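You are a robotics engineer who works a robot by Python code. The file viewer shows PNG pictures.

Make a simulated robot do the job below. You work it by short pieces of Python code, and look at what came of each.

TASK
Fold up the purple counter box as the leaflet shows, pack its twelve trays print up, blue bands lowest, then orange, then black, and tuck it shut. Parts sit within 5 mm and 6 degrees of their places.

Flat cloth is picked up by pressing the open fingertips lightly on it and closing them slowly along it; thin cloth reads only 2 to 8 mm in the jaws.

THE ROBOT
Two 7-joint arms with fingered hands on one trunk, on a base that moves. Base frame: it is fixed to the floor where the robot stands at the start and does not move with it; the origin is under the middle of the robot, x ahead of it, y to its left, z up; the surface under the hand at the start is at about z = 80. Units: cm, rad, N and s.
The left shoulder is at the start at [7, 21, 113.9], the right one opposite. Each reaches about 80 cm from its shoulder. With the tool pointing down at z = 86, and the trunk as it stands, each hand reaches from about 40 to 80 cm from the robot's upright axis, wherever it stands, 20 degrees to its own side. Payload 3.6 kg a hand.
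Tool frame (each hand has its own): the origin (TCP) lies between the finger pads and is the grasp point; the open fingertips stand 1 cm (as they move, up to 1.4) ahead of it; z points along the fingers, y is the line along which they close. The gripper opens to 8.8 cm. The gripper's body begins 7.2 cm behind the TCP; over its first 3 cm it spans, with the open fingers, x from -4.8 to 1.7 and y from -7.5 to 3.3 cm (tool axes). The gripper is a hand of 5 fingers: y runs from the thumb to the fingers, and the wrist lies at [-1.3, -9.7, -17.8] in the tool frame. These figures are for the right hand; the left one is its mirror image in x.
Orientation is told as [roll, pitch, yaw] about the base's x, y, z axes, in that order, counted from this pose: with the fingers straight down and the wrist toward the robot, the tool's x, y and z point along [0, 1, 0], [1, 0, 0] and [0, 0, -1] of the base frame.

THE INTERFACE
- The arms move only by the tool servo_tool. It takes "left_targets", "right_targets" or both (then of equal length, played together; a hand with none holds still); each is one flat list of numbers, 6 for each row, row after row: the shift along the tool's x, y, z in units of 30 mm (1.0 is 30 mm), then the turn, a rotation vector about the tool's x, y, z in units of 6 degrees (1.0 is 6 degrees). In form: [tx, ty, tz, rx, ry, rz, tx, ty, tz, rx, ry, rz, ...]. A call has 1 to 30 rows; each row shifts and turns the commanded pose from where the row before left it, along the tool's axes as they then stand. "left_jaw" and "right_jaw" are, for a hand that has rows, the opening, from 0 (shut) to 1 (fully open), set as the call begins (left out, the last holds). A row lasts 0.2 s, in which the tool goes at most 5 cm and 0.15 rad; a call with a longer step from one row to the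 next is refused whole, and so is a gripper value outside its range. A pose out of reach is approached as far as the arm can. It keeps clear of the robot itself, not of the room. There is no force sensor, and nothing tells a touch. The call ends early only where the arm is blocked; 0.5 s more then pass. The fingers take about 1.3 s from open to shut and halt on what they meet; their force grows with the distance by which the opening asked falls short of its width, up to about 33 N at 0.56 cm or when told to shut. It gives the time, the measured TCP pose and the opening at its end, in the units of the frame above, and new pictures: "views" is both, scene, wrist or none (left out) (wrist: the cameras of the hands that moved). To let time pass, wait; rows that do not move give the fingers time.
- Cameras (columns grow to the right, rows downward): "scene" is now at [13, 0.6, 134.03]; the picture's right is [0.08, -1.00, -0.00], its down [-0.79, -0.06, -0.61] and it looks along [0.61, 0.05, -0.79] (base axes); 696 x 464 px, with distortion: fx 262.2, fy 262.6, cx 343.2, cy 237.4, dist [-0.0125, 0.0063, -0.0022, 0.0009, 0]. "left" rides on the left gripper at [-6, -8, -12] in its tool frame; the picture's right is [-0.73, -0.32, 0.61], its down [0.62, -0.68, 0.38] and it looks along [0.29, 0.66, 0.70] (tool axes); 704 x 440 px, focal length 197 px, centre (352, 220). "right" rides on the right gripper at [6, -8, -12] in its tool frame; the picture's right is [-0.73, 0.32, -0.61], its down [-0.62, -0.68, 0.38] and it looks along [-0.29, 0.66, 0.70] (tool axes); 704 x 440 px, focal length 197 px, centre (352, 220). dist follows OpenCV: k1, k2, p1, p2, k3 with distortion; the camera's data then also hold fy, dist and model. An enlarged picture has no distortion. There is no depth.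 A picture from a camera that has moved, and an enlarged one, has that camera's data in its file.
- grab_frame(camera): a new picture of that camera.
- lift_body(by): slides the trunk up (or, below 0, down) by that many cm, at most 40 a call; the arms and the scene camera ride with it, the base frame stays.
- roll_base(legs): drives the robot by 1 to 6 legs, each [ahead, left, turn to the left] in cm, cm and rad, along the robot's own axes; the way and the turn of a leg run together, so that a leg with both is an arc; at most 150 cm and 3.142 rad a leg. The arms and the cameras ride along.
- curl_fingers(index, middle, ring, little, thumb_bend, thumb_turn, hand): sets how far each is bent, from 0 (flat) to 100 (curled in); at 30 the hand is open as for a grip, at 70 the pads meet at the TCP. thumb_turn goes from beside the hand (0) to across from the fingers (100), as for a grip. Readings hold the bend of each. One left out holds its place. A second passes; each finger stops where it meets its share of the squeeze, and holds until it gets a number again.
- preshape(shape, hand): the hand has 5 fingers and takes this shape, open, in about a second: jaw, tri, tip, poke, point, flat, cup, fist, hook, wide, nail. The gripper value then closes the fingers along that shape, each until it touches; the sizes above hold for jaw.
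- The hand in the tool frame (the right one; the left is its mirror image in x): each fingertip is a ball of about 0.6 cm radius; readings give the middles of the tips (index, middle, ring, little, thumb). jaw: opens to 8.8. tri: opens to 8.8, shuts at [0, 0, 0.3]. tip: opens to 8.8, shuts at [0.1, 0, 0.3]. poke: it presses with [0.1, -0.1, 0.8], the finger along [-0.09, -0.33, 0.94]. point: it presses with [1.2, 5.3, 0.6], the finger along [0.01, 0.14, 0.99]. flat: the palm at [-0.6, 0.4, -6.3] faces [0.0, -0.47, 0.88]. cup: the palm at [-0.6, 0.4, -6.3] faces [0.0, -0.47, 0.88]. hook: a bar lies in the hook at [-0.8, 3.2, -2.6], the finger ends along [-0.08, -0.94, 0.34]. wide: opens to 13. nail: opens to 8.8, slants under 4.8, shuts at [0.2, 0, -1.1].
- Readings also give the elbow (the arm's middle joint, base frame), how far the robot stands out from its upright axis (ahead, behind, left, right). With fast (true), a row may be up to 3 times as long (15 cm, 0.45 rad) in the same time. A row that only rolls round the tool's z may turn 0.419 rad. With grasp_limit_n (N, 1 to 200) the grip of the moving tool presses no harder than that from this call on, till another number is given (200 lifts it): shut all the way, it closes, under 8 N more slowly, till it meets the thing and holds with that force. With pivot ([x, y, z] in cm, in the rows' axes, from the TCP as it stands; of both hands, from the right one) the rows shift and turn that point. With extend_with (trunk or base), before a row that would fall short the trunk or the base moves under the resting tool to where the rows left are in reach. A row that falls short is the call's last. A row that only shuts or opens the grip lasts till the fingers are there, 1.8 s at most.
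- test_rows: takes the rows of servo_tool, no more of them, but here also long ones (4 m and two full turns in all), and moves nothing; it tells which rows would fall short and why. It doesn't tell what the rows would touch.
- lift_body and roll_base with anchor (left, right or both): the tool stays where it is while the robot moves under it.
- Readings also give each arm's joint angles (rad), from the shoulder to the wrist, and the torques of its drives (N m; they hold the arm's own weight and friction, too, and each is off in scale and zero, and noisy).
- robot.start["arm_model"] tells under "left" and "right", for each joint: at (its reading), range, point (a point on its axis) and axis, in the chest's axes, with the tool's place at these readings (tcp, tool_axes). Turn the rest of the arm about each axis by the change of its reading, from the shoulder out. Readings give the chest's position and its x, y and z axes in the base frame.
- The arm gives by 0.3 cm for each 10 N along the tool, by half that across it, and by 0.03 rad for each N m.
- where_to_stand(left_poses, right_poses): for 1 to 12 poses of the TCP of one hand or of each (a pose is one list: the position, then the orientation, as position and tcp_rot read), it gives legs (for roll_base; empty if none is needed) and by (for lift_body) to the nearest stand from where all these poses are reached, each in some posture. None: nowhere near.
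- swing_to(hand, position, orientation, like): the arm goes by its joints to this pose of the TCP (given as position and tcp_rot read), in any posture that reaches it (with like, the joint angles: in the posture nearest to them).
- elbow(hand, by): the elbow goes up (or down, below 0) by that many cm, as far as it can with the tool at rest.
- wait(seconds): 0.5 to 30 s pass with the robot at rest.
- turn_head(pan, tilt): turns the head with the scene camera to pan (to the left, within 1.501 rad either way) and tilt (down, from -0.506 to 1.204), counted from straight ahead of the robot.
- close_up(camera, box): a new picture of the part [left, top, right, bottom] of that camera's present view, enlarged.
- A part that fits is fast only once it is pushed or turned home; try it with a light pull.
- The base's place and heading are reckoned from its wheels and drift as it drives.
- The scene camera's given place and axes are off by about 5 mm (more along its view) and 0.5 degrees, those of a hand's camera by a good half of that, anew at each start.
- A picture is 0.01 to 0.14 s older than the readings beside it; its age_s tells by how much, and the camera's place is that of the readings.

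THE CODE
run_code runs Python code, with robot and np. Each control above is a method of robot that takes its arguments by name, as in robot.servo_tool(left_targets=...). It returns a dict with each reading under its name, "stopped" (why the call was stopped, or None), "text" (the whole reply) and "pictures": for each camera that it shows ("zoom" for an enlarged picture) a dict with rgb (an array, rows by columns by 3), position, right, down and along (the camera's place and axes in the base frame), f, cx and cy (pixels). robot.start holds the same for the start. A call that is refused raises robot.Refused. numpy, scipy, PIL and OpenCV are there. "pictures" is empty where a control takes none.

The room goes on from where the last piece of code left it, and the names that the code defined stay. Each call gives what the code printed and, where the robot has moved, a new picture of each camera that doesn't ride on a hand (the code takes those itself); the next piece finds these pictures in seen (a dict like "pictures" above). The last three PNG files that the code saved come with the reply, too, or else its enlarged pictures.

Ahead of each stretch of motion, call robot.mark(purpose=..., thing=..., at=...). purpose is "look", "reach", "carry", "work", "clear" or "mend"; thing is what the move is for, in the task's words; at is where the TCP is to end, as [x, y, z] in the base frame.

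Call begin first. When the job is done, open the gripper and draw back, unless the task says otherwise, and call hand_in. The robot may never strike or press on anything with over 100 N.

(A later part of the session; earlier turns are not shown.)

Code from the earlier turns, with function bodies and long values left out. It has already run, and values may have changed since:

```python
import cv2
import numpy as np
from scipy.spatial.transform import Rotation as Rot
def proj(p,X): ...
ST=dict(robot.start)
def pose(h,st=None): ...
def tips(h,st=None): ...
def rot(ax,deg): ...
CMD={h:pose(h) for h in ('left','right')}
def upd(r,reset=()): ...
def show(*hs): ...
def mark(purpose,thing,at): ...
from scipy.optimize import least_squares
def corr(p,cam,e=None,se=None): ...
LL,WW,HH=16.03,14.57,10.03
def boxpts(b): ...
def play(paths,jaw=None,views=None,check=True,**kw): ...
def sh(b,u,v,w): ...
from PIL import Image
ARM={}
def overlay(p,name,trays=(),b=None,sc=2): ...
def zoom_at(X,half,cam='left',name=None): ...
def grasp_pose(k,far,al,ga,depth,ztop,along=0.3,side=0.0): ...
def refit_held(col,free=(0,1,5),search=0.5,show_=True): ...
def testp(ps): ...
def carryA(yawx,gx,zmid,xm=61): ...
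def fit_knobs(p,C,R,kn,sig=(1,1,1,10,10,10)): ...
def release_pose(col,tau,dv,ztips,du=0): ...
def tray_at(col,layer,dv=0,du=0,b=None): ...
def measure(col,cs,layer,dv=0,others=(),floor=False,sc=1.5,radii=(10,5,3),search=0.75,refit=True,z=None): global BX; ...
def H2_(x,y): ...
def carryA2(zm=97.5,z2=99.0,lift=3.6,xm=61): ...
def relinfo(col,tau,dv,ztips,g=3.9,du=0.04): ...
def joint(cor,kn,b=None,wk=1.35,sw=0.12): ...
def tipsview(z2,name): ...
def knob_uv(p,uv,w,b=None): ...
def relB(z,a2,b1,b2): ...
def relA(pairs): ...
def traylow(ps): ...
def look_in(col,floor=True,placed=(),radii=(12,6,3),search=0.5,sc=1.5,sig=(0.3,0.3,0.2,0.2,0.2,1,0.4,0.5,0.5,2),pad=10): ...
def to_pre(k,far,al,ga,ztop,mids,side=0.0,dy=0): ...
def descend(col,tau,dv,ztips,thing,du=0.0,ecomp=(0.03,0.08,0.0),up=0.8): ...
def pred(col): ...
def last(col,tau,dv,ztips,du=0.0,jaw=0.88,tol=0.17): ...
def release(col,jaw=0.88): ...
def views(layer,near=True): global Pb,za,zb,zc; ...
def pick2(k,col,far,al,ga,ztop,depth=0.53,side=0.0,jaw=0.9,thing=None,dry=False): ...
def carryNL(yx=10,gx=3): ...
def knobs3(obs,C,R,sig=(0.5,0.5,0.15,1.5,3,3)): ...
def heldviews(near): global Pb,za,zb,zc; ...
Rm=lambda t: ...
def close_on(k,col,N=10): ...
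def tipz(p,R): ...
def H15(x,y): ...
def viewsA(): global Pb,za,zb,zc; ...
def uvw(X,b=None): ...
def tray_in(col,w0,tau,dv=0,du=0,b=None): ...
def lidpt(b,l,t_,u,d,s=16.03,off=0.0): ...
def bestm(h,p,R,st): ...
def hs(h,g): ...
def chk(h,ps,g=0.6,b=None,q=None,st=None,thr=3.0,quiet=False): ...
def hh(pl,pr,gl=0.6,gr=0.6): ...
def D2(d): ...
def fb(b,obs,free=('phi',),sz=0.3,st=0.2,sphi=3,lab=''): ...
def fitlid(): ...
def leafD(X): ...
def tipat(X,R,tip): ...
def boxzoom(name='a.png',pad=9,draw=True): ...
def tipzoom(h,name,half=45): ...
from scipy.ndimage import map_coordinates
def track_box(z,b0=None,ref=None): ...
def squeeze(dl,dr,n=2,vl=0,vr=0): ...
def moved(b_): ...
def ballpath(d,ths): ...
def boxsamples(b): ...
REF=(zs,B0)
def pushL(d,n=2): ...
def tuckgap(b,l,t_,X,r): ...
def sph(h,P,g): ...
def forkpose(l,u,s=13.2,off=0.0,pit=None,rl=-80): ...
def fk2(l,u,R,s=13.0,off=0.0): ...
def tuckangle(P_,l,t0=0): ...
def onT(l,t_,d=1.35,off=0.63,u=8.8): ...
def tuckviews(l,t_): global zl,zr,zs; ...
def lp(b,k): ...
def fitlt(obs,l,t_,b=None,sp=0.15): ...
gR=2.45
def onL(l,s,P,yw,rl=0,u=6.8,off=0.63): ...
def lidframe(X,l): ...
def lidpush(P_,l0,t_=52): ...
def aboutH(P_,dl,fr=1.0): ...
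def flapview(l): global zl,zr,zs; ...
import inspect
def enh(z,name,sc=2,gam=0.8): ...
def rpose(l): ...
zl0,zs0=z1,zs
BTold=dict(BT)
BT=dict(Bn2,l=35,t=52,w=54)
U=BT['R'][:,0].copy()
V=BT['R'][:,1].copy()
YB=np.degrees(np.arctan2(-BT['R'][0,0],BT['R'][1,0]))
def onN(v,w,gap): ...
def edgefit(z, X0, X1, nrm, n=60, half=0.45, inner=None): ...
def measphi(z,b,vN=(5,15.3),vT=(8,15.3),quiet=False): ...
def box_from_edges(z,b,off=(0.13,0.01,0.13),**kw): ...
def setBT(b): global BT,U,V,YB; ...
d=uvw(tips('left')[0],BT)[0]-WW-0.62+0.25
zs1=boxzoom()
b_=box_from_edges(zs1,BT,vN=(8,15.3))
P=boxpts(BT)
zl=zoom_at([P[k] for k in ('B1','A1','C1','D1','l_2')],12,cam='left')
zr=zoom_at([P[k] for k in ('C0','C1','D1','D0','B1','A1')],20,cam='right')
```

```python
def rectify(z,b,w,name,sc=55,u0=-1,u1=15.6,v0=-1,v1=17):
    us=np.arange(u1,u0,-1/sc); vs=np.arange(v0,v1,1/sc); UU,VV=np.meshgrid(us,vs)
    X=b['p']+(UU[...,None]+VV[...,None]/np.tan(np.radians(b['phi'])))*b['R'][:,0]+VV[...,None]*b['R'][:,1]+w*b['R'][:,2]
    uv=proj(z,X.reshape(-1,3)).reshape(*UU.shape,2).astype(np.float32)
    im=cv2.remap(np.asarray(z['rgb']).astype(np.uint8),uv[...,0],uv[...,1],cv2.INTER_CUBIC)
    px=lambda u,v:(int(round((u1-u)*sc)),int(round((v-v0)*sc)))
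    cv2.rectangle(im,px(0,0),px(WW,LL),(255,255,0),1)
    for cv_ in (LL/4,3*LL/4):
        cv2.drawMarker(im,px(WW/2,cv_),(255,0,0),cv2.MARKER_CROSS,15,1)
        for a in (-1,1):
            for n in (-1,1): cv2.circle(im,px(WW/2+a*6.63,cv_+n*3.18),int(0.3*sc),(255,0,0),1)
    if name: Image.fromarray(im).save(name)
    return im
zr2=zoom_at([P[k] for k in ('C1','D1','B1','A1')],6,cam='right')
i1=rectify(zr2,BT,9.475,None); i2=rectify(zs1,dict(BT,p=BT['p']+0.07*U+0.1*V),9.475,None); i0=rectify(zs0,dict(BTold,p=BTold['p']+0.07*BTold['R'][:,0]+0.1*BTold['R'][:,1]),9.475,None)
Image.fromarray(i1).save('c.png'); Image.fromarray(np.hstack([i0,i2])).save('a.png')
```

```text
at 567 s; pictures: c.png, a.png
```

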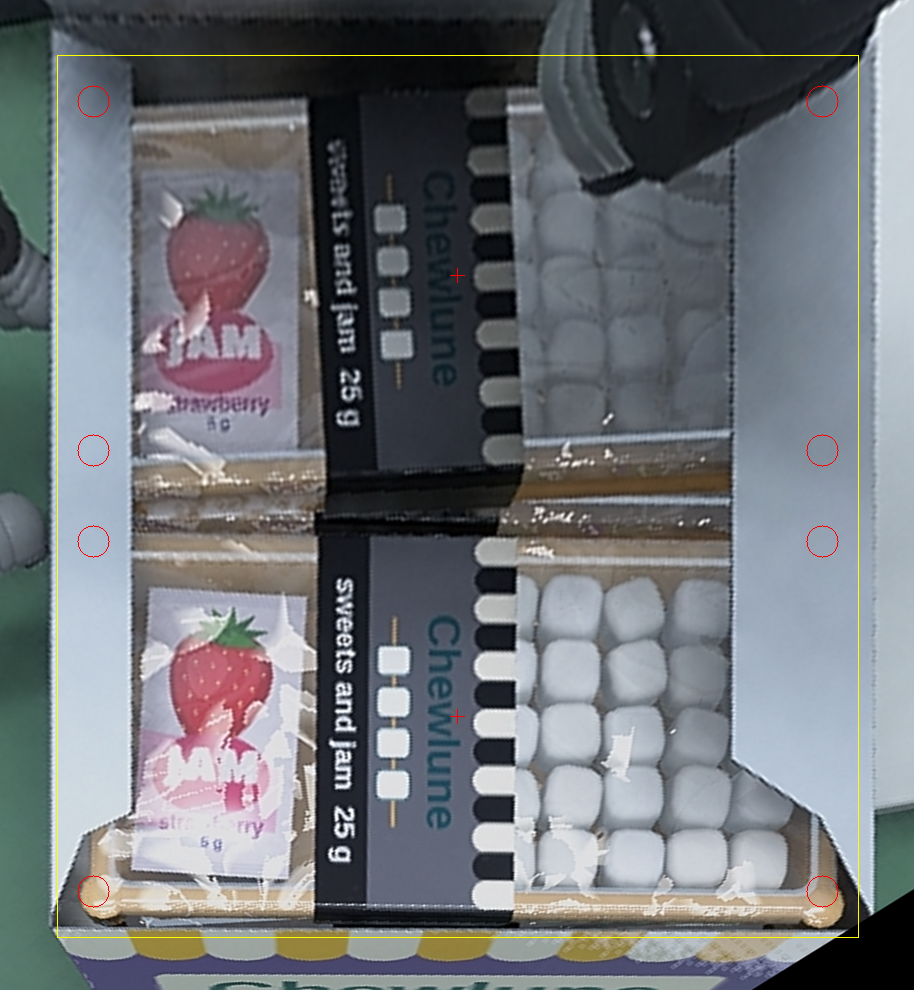

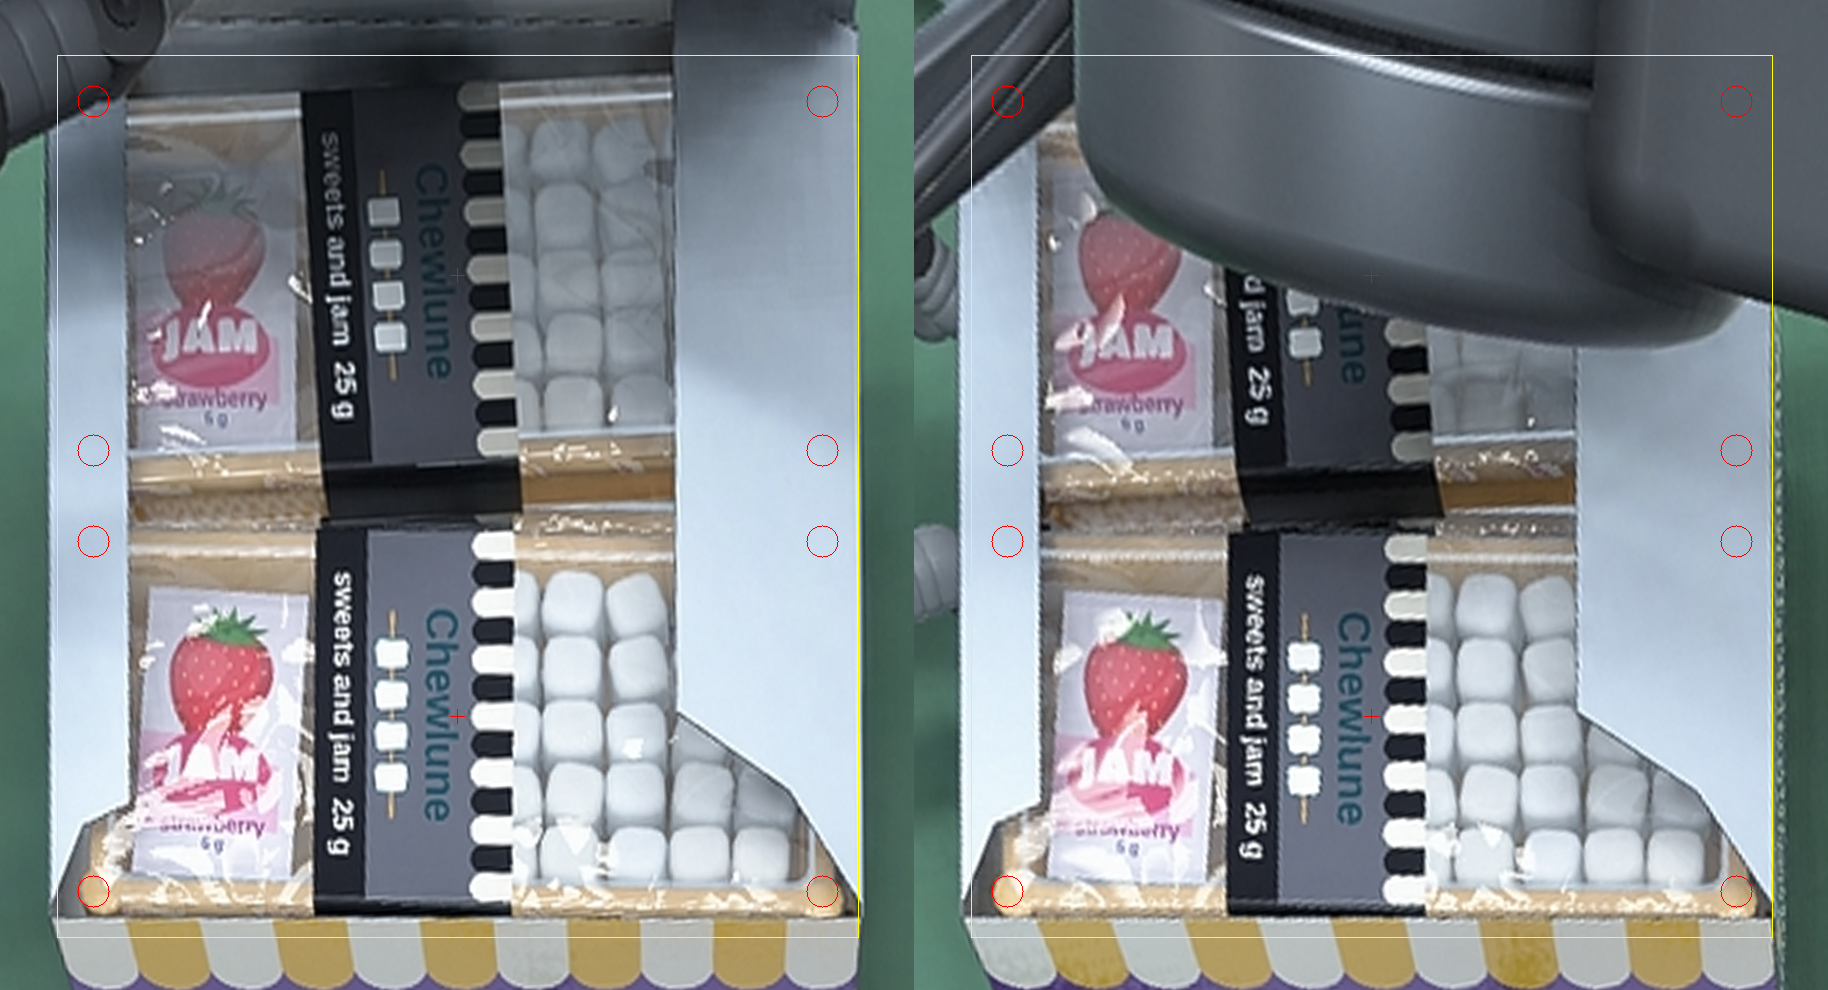

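```python
print(lidpush(pose('right'),24),[lidframe(x,34).round(2) for x in tips('right')])
def rpose(l):
    T=np.array([(33,15.2,17,19,8.0),(40,15.0,16,18,7.7),(50,14.9,14,17,7.3),(66,14.9,11,15,6.7),(76,14.7,8,14,6.4)])
    return onL(l,*[np.interp(l,T[:,0],T[:,k]) for k in (1,2,3)],0,np.interp(l,T[:,0],T[:,4]))
for l in (33,37,41,50,60,66,76): print(l,lidpush(rpose(l),24), np.linalg.norm(rpose(l)[0]-CMD['right'][0]).round(1), np.degrees(Rot.from_matrix(rpose(l)[1]@CMD['right'][1].T).magnitude()).round(1))
ps=[rpose(l) for l in np.arange(35,77,3)]
o=chk('right',ps,gR,b=[dict(BT,l=l+1.5) for l in np.arange(35,77,3)]); print(np.array([x['q'] for x in o])[::3].round(2)); print(ARM['right']['rg'].T.round(2))
print(hh([CMD['left']]*len(ps),ps,1.96,gR))
```

```text
(np.float64(34.0), np.str_('idx'), 0.0, 1.29, array([ 7.6, 16.9, -3.6])) [array([ 9.74, 15.55,  0.55]), array([ 8.43, 15.3 ,  0.88]), array([ 7.  , 15.24,  1.59]), array([ 5.94, 16.01,  2.31]), array([ 7.62, 16.86, -3.81])]
33 (np.float64(34.25), np.str_('idx'), 0.01, 1.32, array([ 7.2, 16.8, -3.7])) 0.4 1.5
37 (np.float64(38.25), np.str_('idx'), 0.04, 1.17, array([ 7.1, 17. , -3.6])) 1.3 2.1
41 (np.float64(42.0), np.str_('idx'), -0.0, 1.11, array([ 7. , 17.3, -3.5])) 2.3 2.8
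50 (np.float64(50.75), np.str_('idx'), -0.0, 0.97, array([ 6.7, 18. , -3. ])) 4.7 4.6
60 (np.float64(60.5), np.str_('idx'), 0.01, 1.0, array([ 6.4, 18.7, -2.4])) 7.2 6.8
66 (np.float64(66.25), np.str_('idx'), -0.01, 1.19, array([ 6.3, 19. , -2. ])) 8.7 8.1
76 (np.float64(76.0), np.str_('idx'), -0.0, 1.51, array([ 6. , 19.3, -1.1])) 11.0 11.1
right 14 {'w': (2.64, 'ring', 13), 'l': (0.09, 'idx', 0)} arm: m 0.16 clr 11.5 err 0.0 [ 1.16 -0.05 -1.63  1.53  0.4  -1.25  1.32] [ 27. -12. 114.]
[[ 1.28 -0.07 -1.55  1.44  0.43 -1.12  1.2 ]
 [ 1.26 -0.06 -1.57  1.5   0.42 -1.17  1.24]
 [ 1.23 -0.05 -1.59  1.53  0.4  -1.21  1.27]
 [ 1.2  -0.05 -1.61  1.55  0.39 -1.24  1.3 ]
 [ 1.17 -0.05 -1.63  1.54  0.39 -1.25  1.32]]
[[-1.15 -0.4  -2.57  0.03 -2.86 -1.41 -3.  ]
 [ 2.97  2.57  2.57  2.51  2.86  1.41  3.  ]]
(14.4, 'th+', 'idx', 13)
at 567 s; pictures: none, as the robot has not moved
```

```python
LB=[int(x) for x in np.r_[proj(corr(robot.grab_frame(camera='left')['pictures']['left'],'left'),[P['B1'],P['C1'],P['D1'],P['A1']]).min(0)-[8,50],0,0]]
full=corr(robot.grab_frame(camera='left')['pictures']['left'],'left'); uv=proj(full,[P['B1'],P['C1'],P['D1'],P['A1']]); print(uv)
LB=[int(uv[:,0].min()-8),int(uv[:,1].max()+25-190),int(min(704,uv[:,0].max()+35)),int(uv[:,1].max()+25)]; print(LB)
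def side(name='b.png',box=None):
    z=corr(robot.close_up(camera='left',box=box or LB)['pictures']['zoom'],'left'); overlay(z,name,[],None,sc=2); return z
zA=side('c.png')
mark('work','lid',rpose(38)[0])
r=play({'right':[rpose(l) for l in (34.5,36.5,38)]})
zB=side('b.png'); show('right'); print(lidpush(pose('right'),24))
zs1=boxzoom(draw=False); measphi(zs1,BT,vN=(9,15.3),vT=(10.5,15.3));
```

```text
[[347.75 202.86]
 [647.77 248.23]
 [662.96 207.16]
 [441.37 195.69]]
[339, 83, 697, 273]
right p [ 57.88  16.37 102.04] z [ 0.28  0.03 -0.96] y [0.95 0.11 0.28] err [0.06 0.13 0.05] 0.1deg gap 3.53 q [ 1.27 -0.07 -1.55  1.46  0.42 -1.14  1.21]
(np.float64(39.0), np.str_('idx'), 0.02, 1.16, array([ 7.2, 17.1, -3.5]))
yaw -12.01 phiN 90.09 phiT 90.18 [(44, np.float64(0.012)), (60, np.float64(0.011)), (60, np.float64(0.025))] offs N 0.13 T -0.01 F 0.13
at 568 s; pictures: scene, c.png, b.png
```

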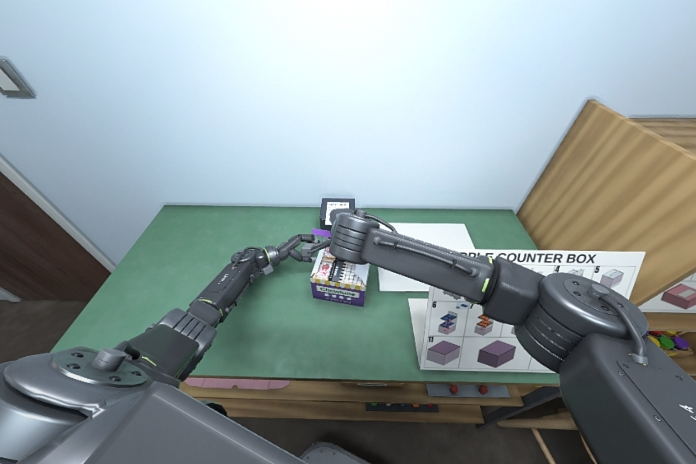

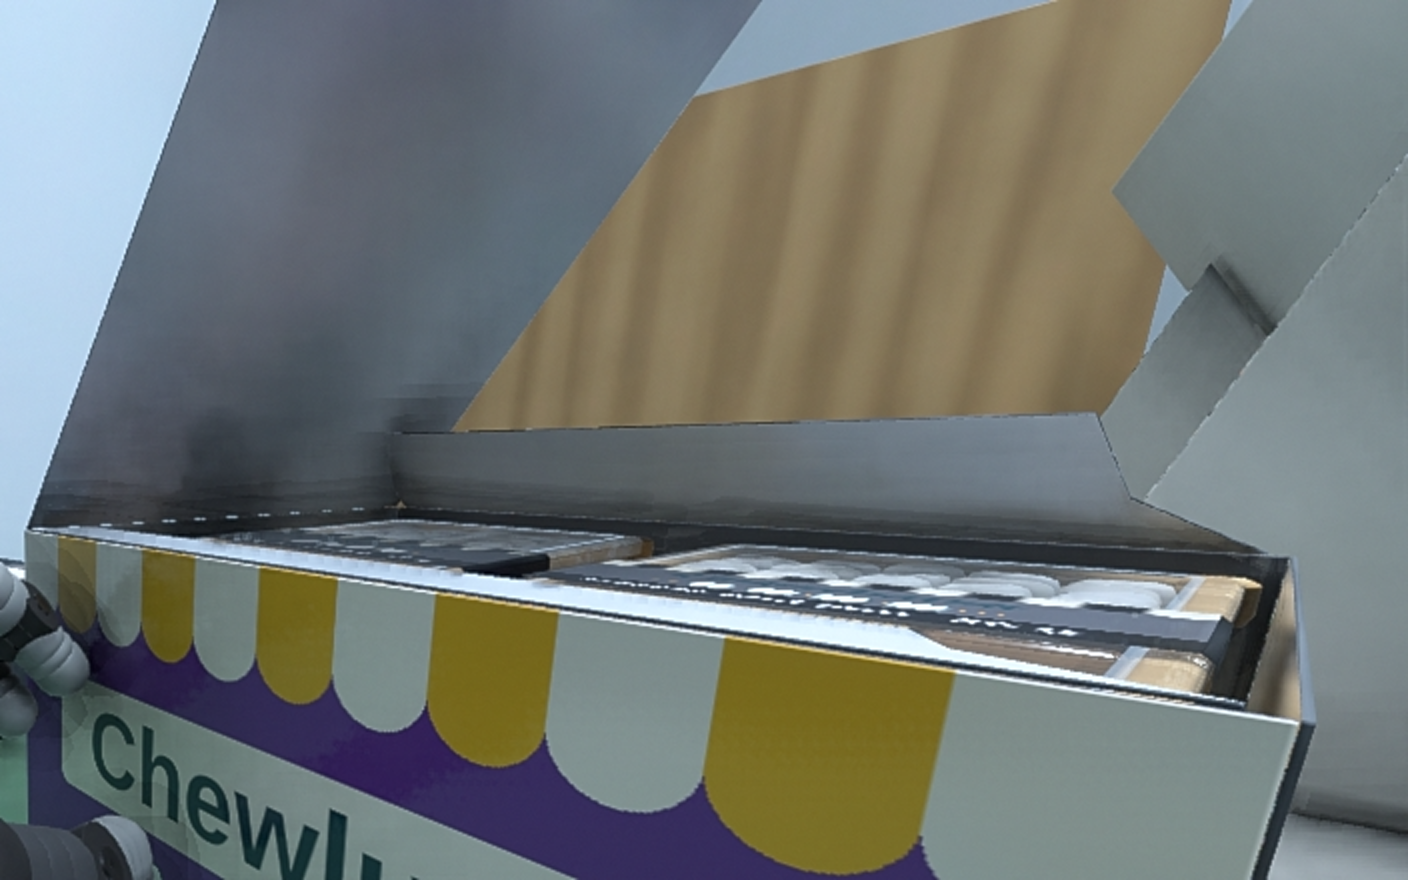

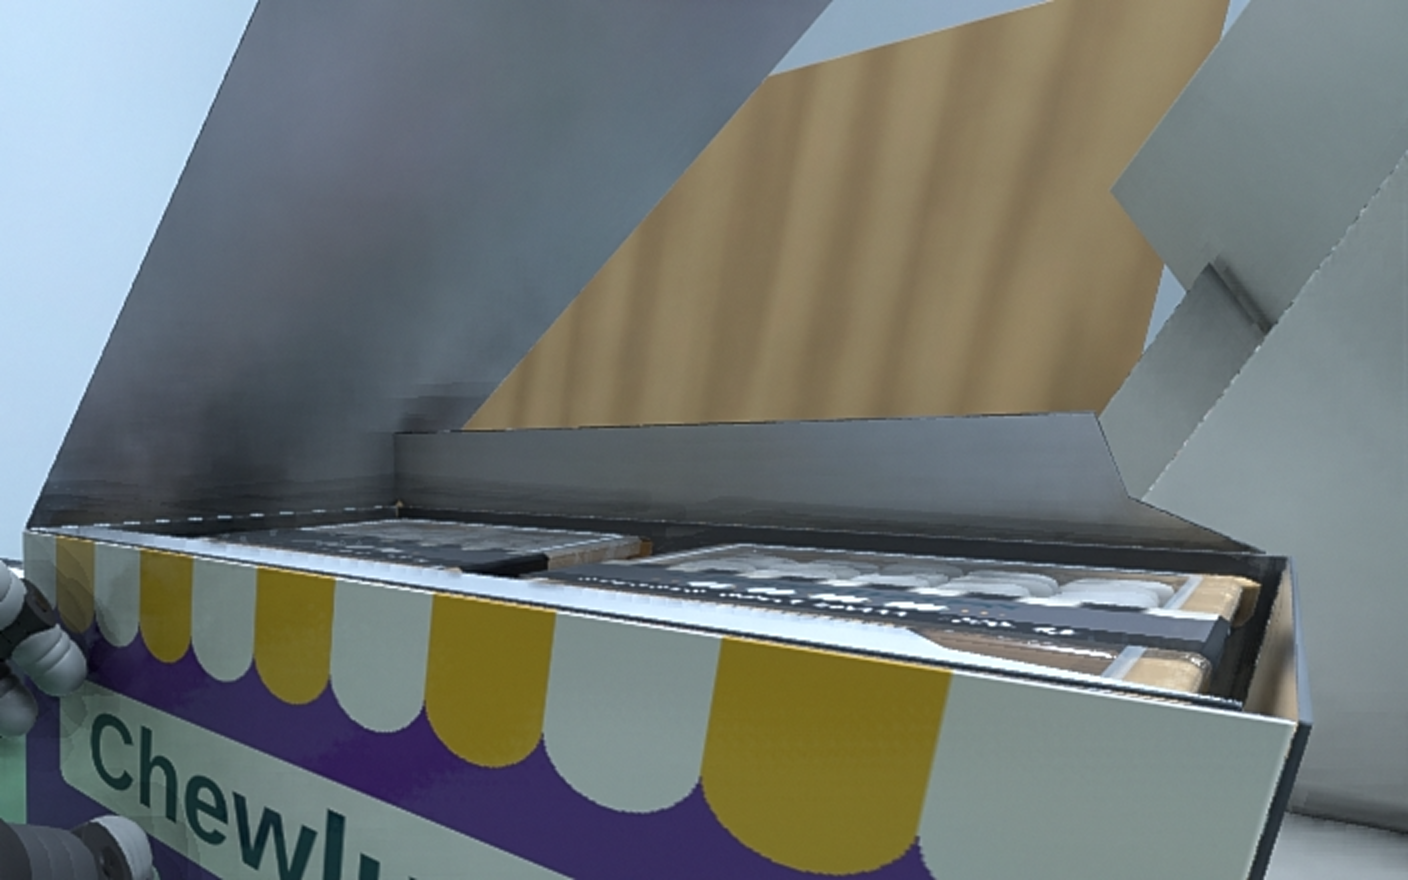

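```python
mark('work','lid',rpose(45)[0])
r=play({'right':[rpose(l) for l in (40,42.5,45)]})
zB=side('b.png'); show('right'); print(lidpush(pose('right'),24))
zs1=boxzoom(draw=False); measphi(zs1,BT,vN=(9,15.3),vT=(11.5,15.3));
```

```text
right p [ 56.49  16.44 100.87] z [ 0.26  0.03 -0.96] y [0.96 0.09 0.26] err [0.05 0.16 0.06] 0.4deg gap 3.53 q [ 1.25 -0.06 -1.56  1.51  0.4  -1.19  1.25]
(np.float64(45.75), np.str_('idx'), 0.03, 1.06, array([ 7. , 17.6, -3.3]))
yaw -12.04 phiN 90.20 phiT 89.87 [(43, np.float64(0.01)), (55, np.float64(0.016)), (60, np.float64(0.025))] offs N 0.12 T 0.01 F 0.12
at 569 s; pictures: scene, b.png
```

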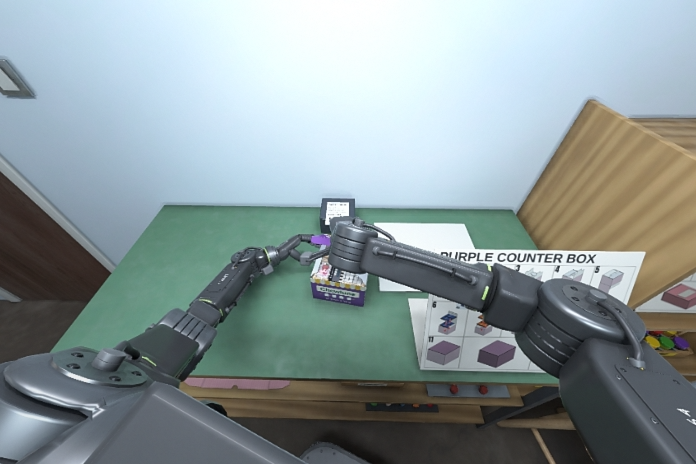

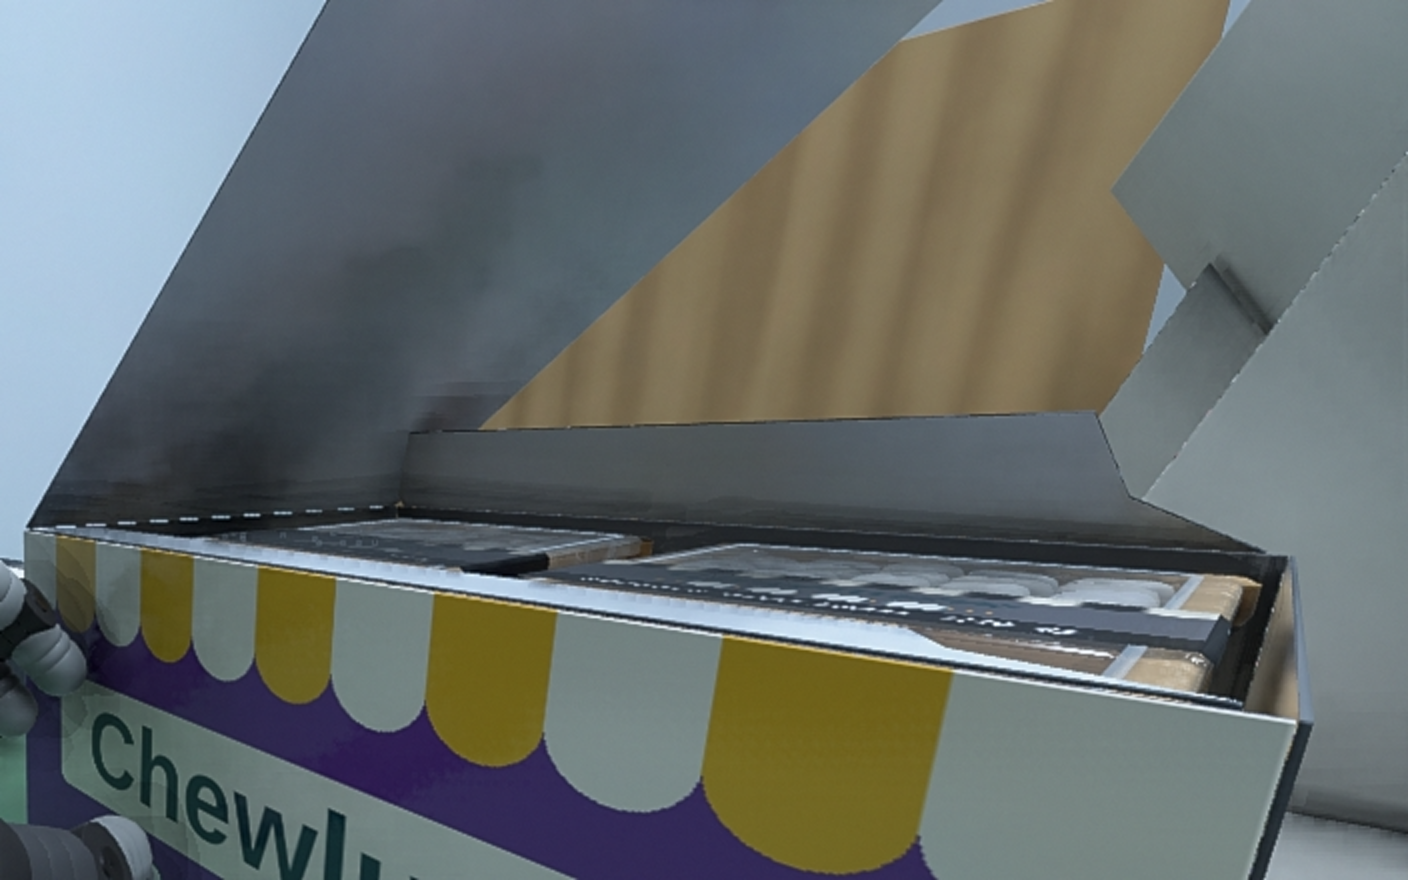

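```python
mark('work','lid',rpose(58)[0])
r=play({'right':[rpose(l) for l in (47.5,50.5,53.5,56,58)]})
zB=side('b.png'); show('right'); print(lidpush(pose('right'),24))
zs1=boxzoom(draw=False); overlay(zs1,'a.png',[],None,sc=2)
p=robot.grab_frame(camera='right')['pictures']['right']; Image.fromarray(cv2.resize(np.asarray(p['rgb']).astype(np.uint8),None,fx=2,fy=2,interpolation=cv2.INTER_CUBIC)).save('c.png')
```

```text
right p [54.22 16.31 98.31] z [ 0.22  0.01 -0.98] y [0.97 0.07 0.22] err [ 0.    0.   -0.02] 0.3deg gap 3.53 q [ 1.22 -0.05 -1.6   1.54  0.39 -1.23  1.29]
(np.float64(58.75), np.str_('idx'), 0.06, 0.93, array([ 6.5, 18.5, -2.5]))
at 571 s; pictures: scene, b.png, a.png, c.png
```

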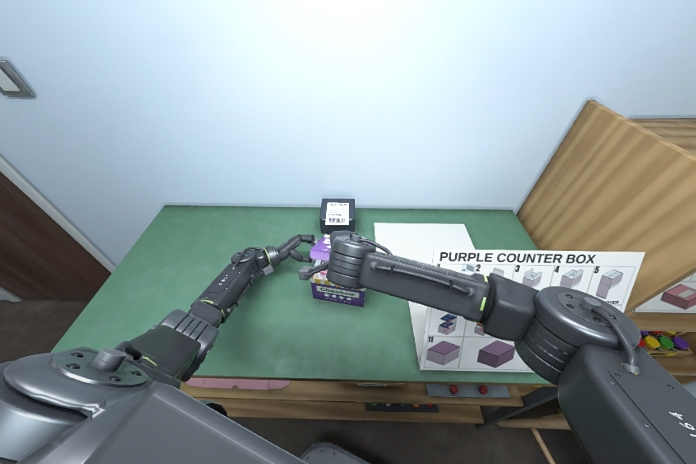

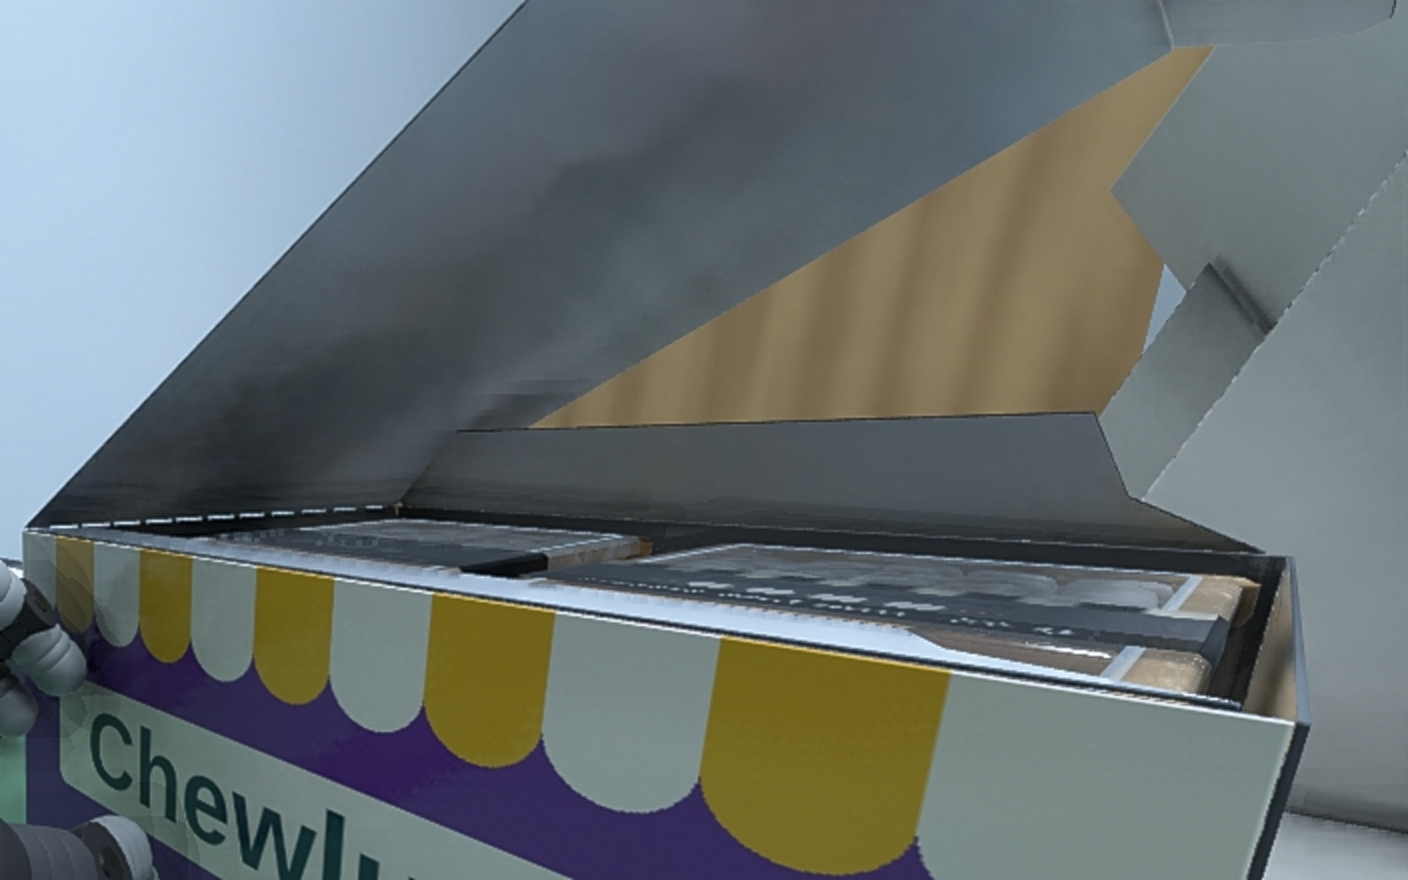

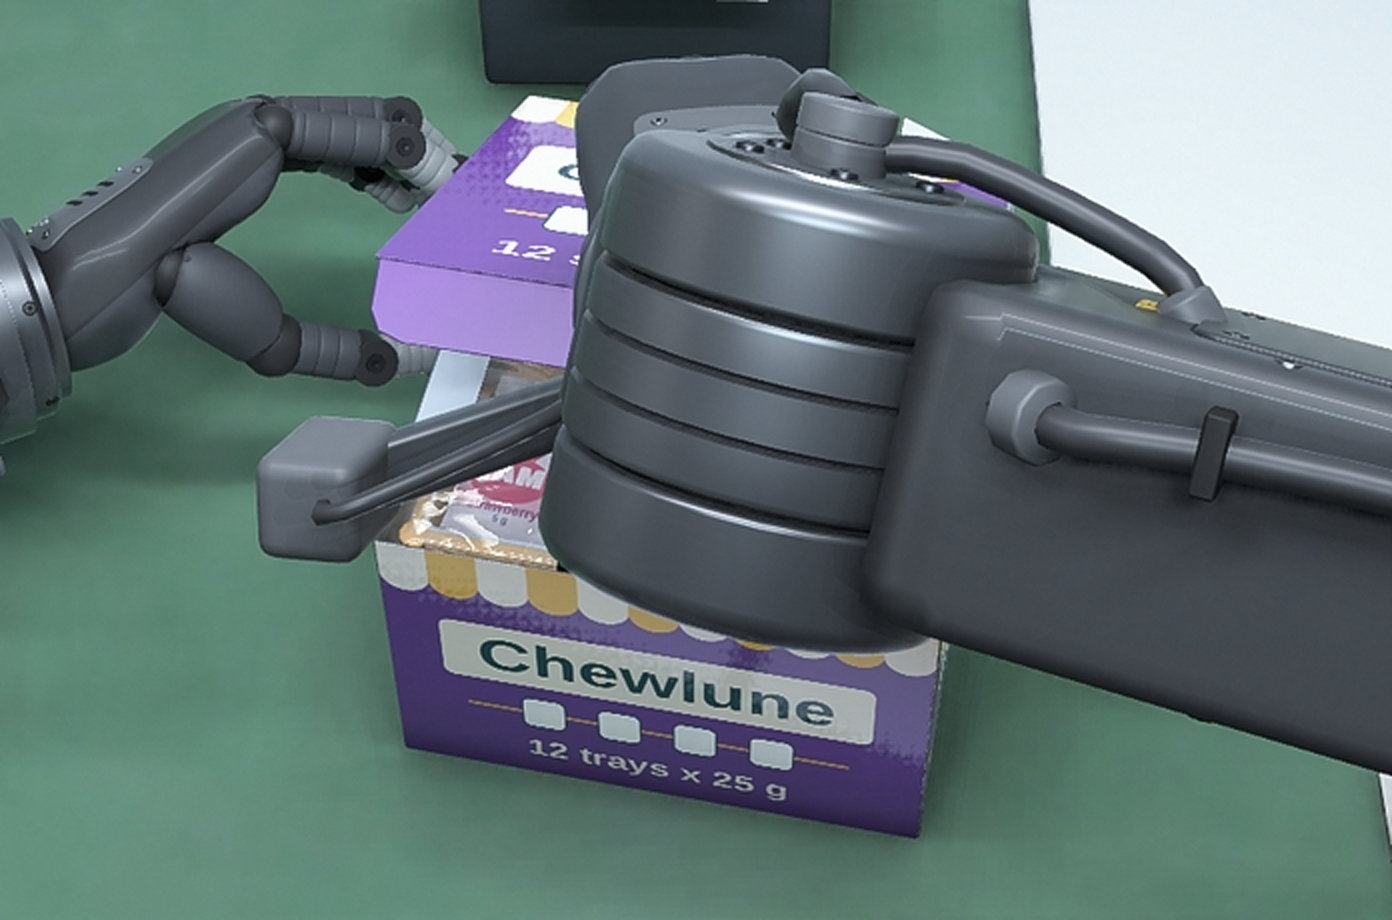

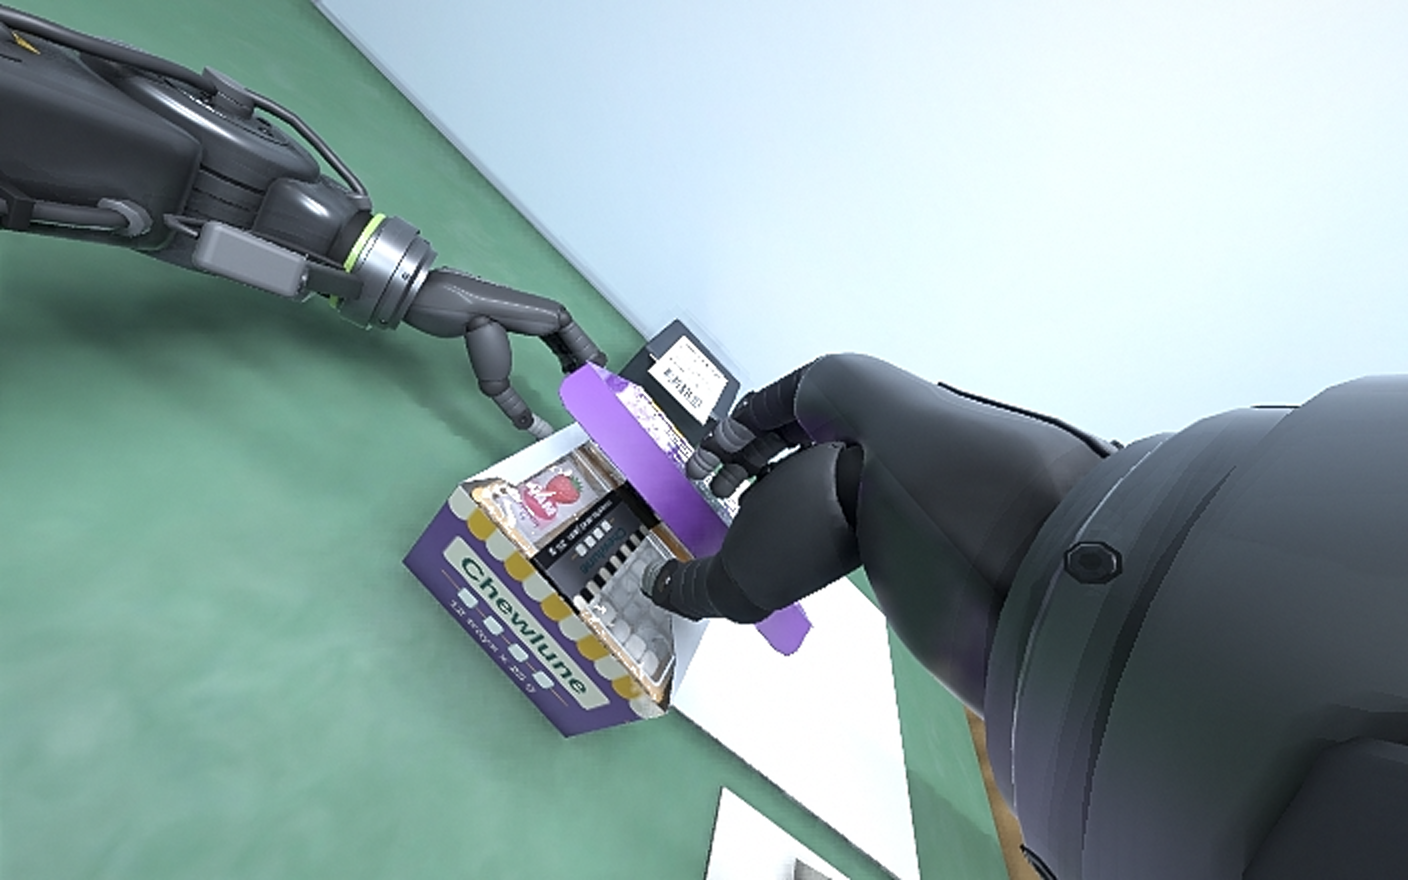

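```python
mark('work','lid',rpose(72)[0])
r=play({'right':[rpose(l) for l in (60.5,63.5,67,70,72)]})
zB=side('b.png'); show('right'); print(lidpush(pose('right'),24))
zs1=boxzoom(draw=False); overlay(zs1,'a.png',[],None,sc=2)
p=robot.grab_frame(camera='right')['pictures']['right']; Image.fromarray(cv2.resize(np.asarray(p['rgb']).astype(np.uint8),None,fx=2,fy=2,interpolation=cv2.INTER_CUBIC)).save('c.png')
```

```text
right p [52.71 16.24 95.18] z [ 0.16  0.01 -0.99] y [0.99 0.04 0.16] err [ 0.11  0.01 -0.03] 0.3deg gap 3.53 q [ 1.16 -0.05 -1.62  1.54  0.38 -1.25  1.31]
(np.float64(72.25), np.str_('idx'), 0.04, 1.25, array([ 6.1, 19.1, -1.4]))
at 572 s; pictures: scene, b.png, a.png, c.png
```

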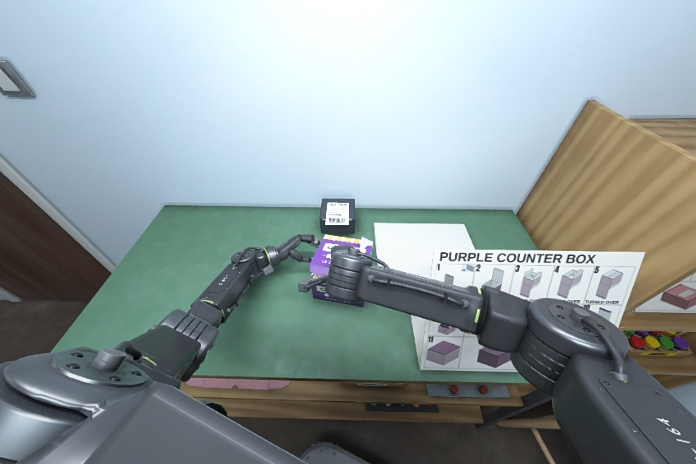

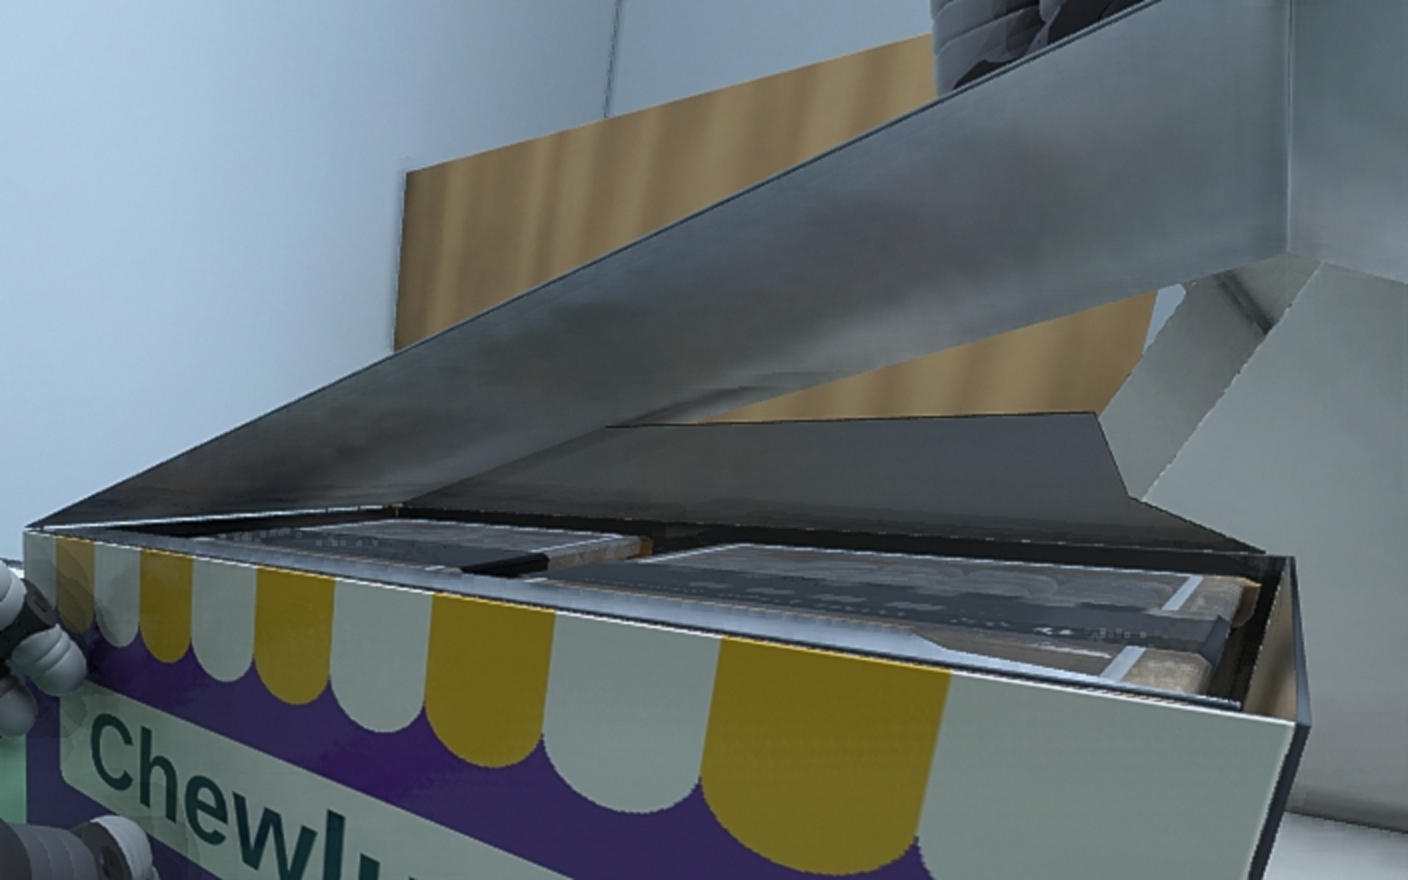

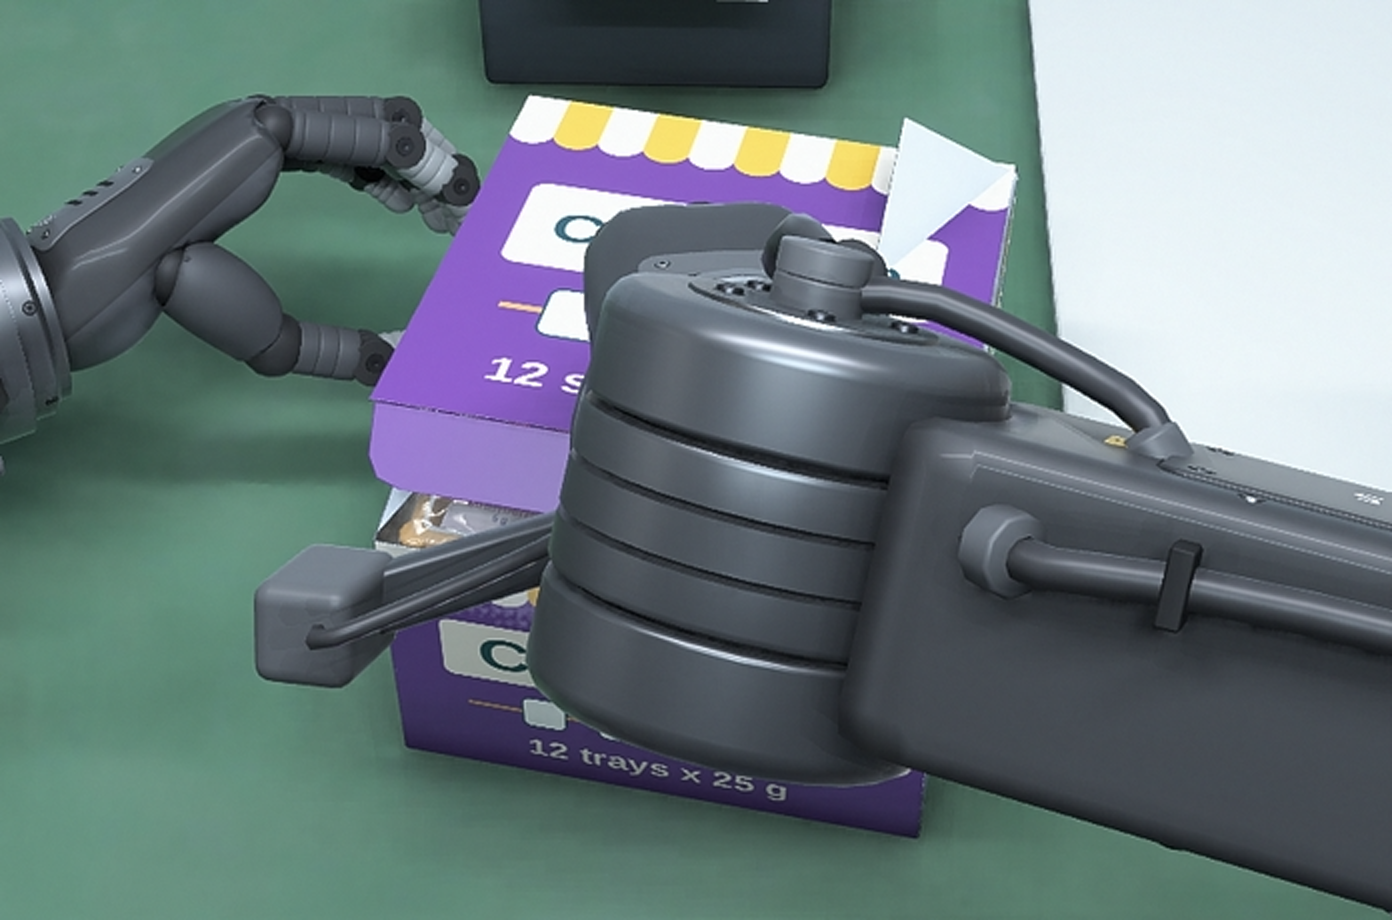

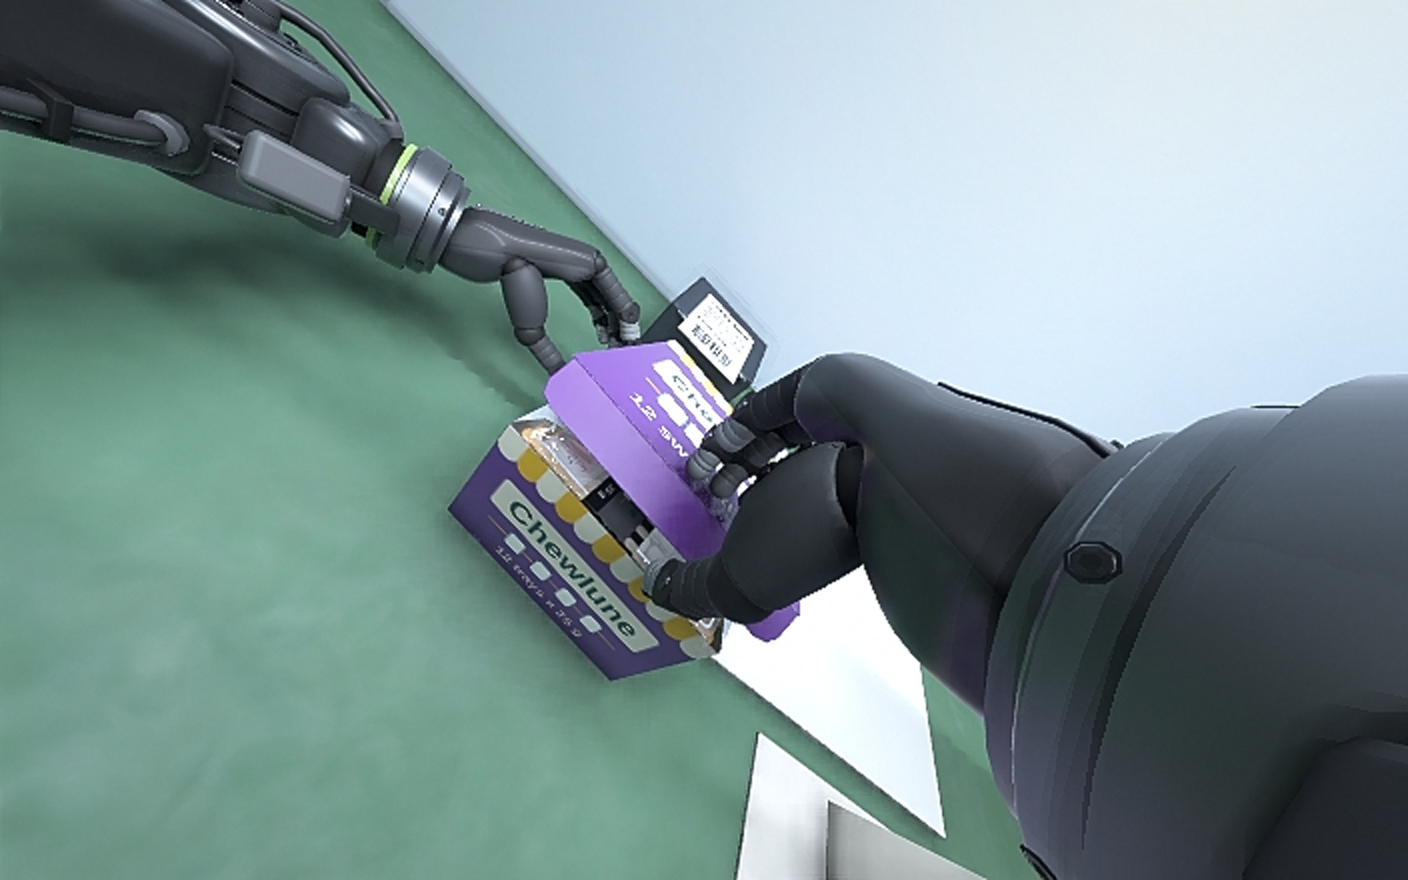

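```python
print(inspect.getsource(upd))
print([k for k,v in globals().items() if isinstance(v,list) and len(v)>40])
z=robot.close_up(camera='scene',box=[410,240,660,380])['pictures']['zoom']; Image.fromarray(cv2.resize(np.asarray(z['rgb']).astype(np.uint8),None,fx=2,fy=2,interpolation=cv2.INTER_CUBIC)).save('a.png')
import os; print(sorted(os.listdir('.'))[:200])
```

```text
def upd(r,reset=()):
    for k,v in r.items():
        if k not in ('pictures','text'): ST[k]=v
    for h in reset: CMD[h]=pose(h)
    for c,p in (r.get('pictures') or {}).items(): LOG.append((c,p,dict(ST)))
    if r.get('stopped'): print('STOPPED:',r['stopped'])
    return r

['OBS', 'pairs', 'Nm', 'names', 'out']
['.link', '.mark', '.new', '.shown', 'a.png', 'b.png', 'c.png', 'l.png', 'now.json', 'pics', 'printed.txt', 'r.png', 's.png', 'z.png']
at 572 s; pictures: a.png
```

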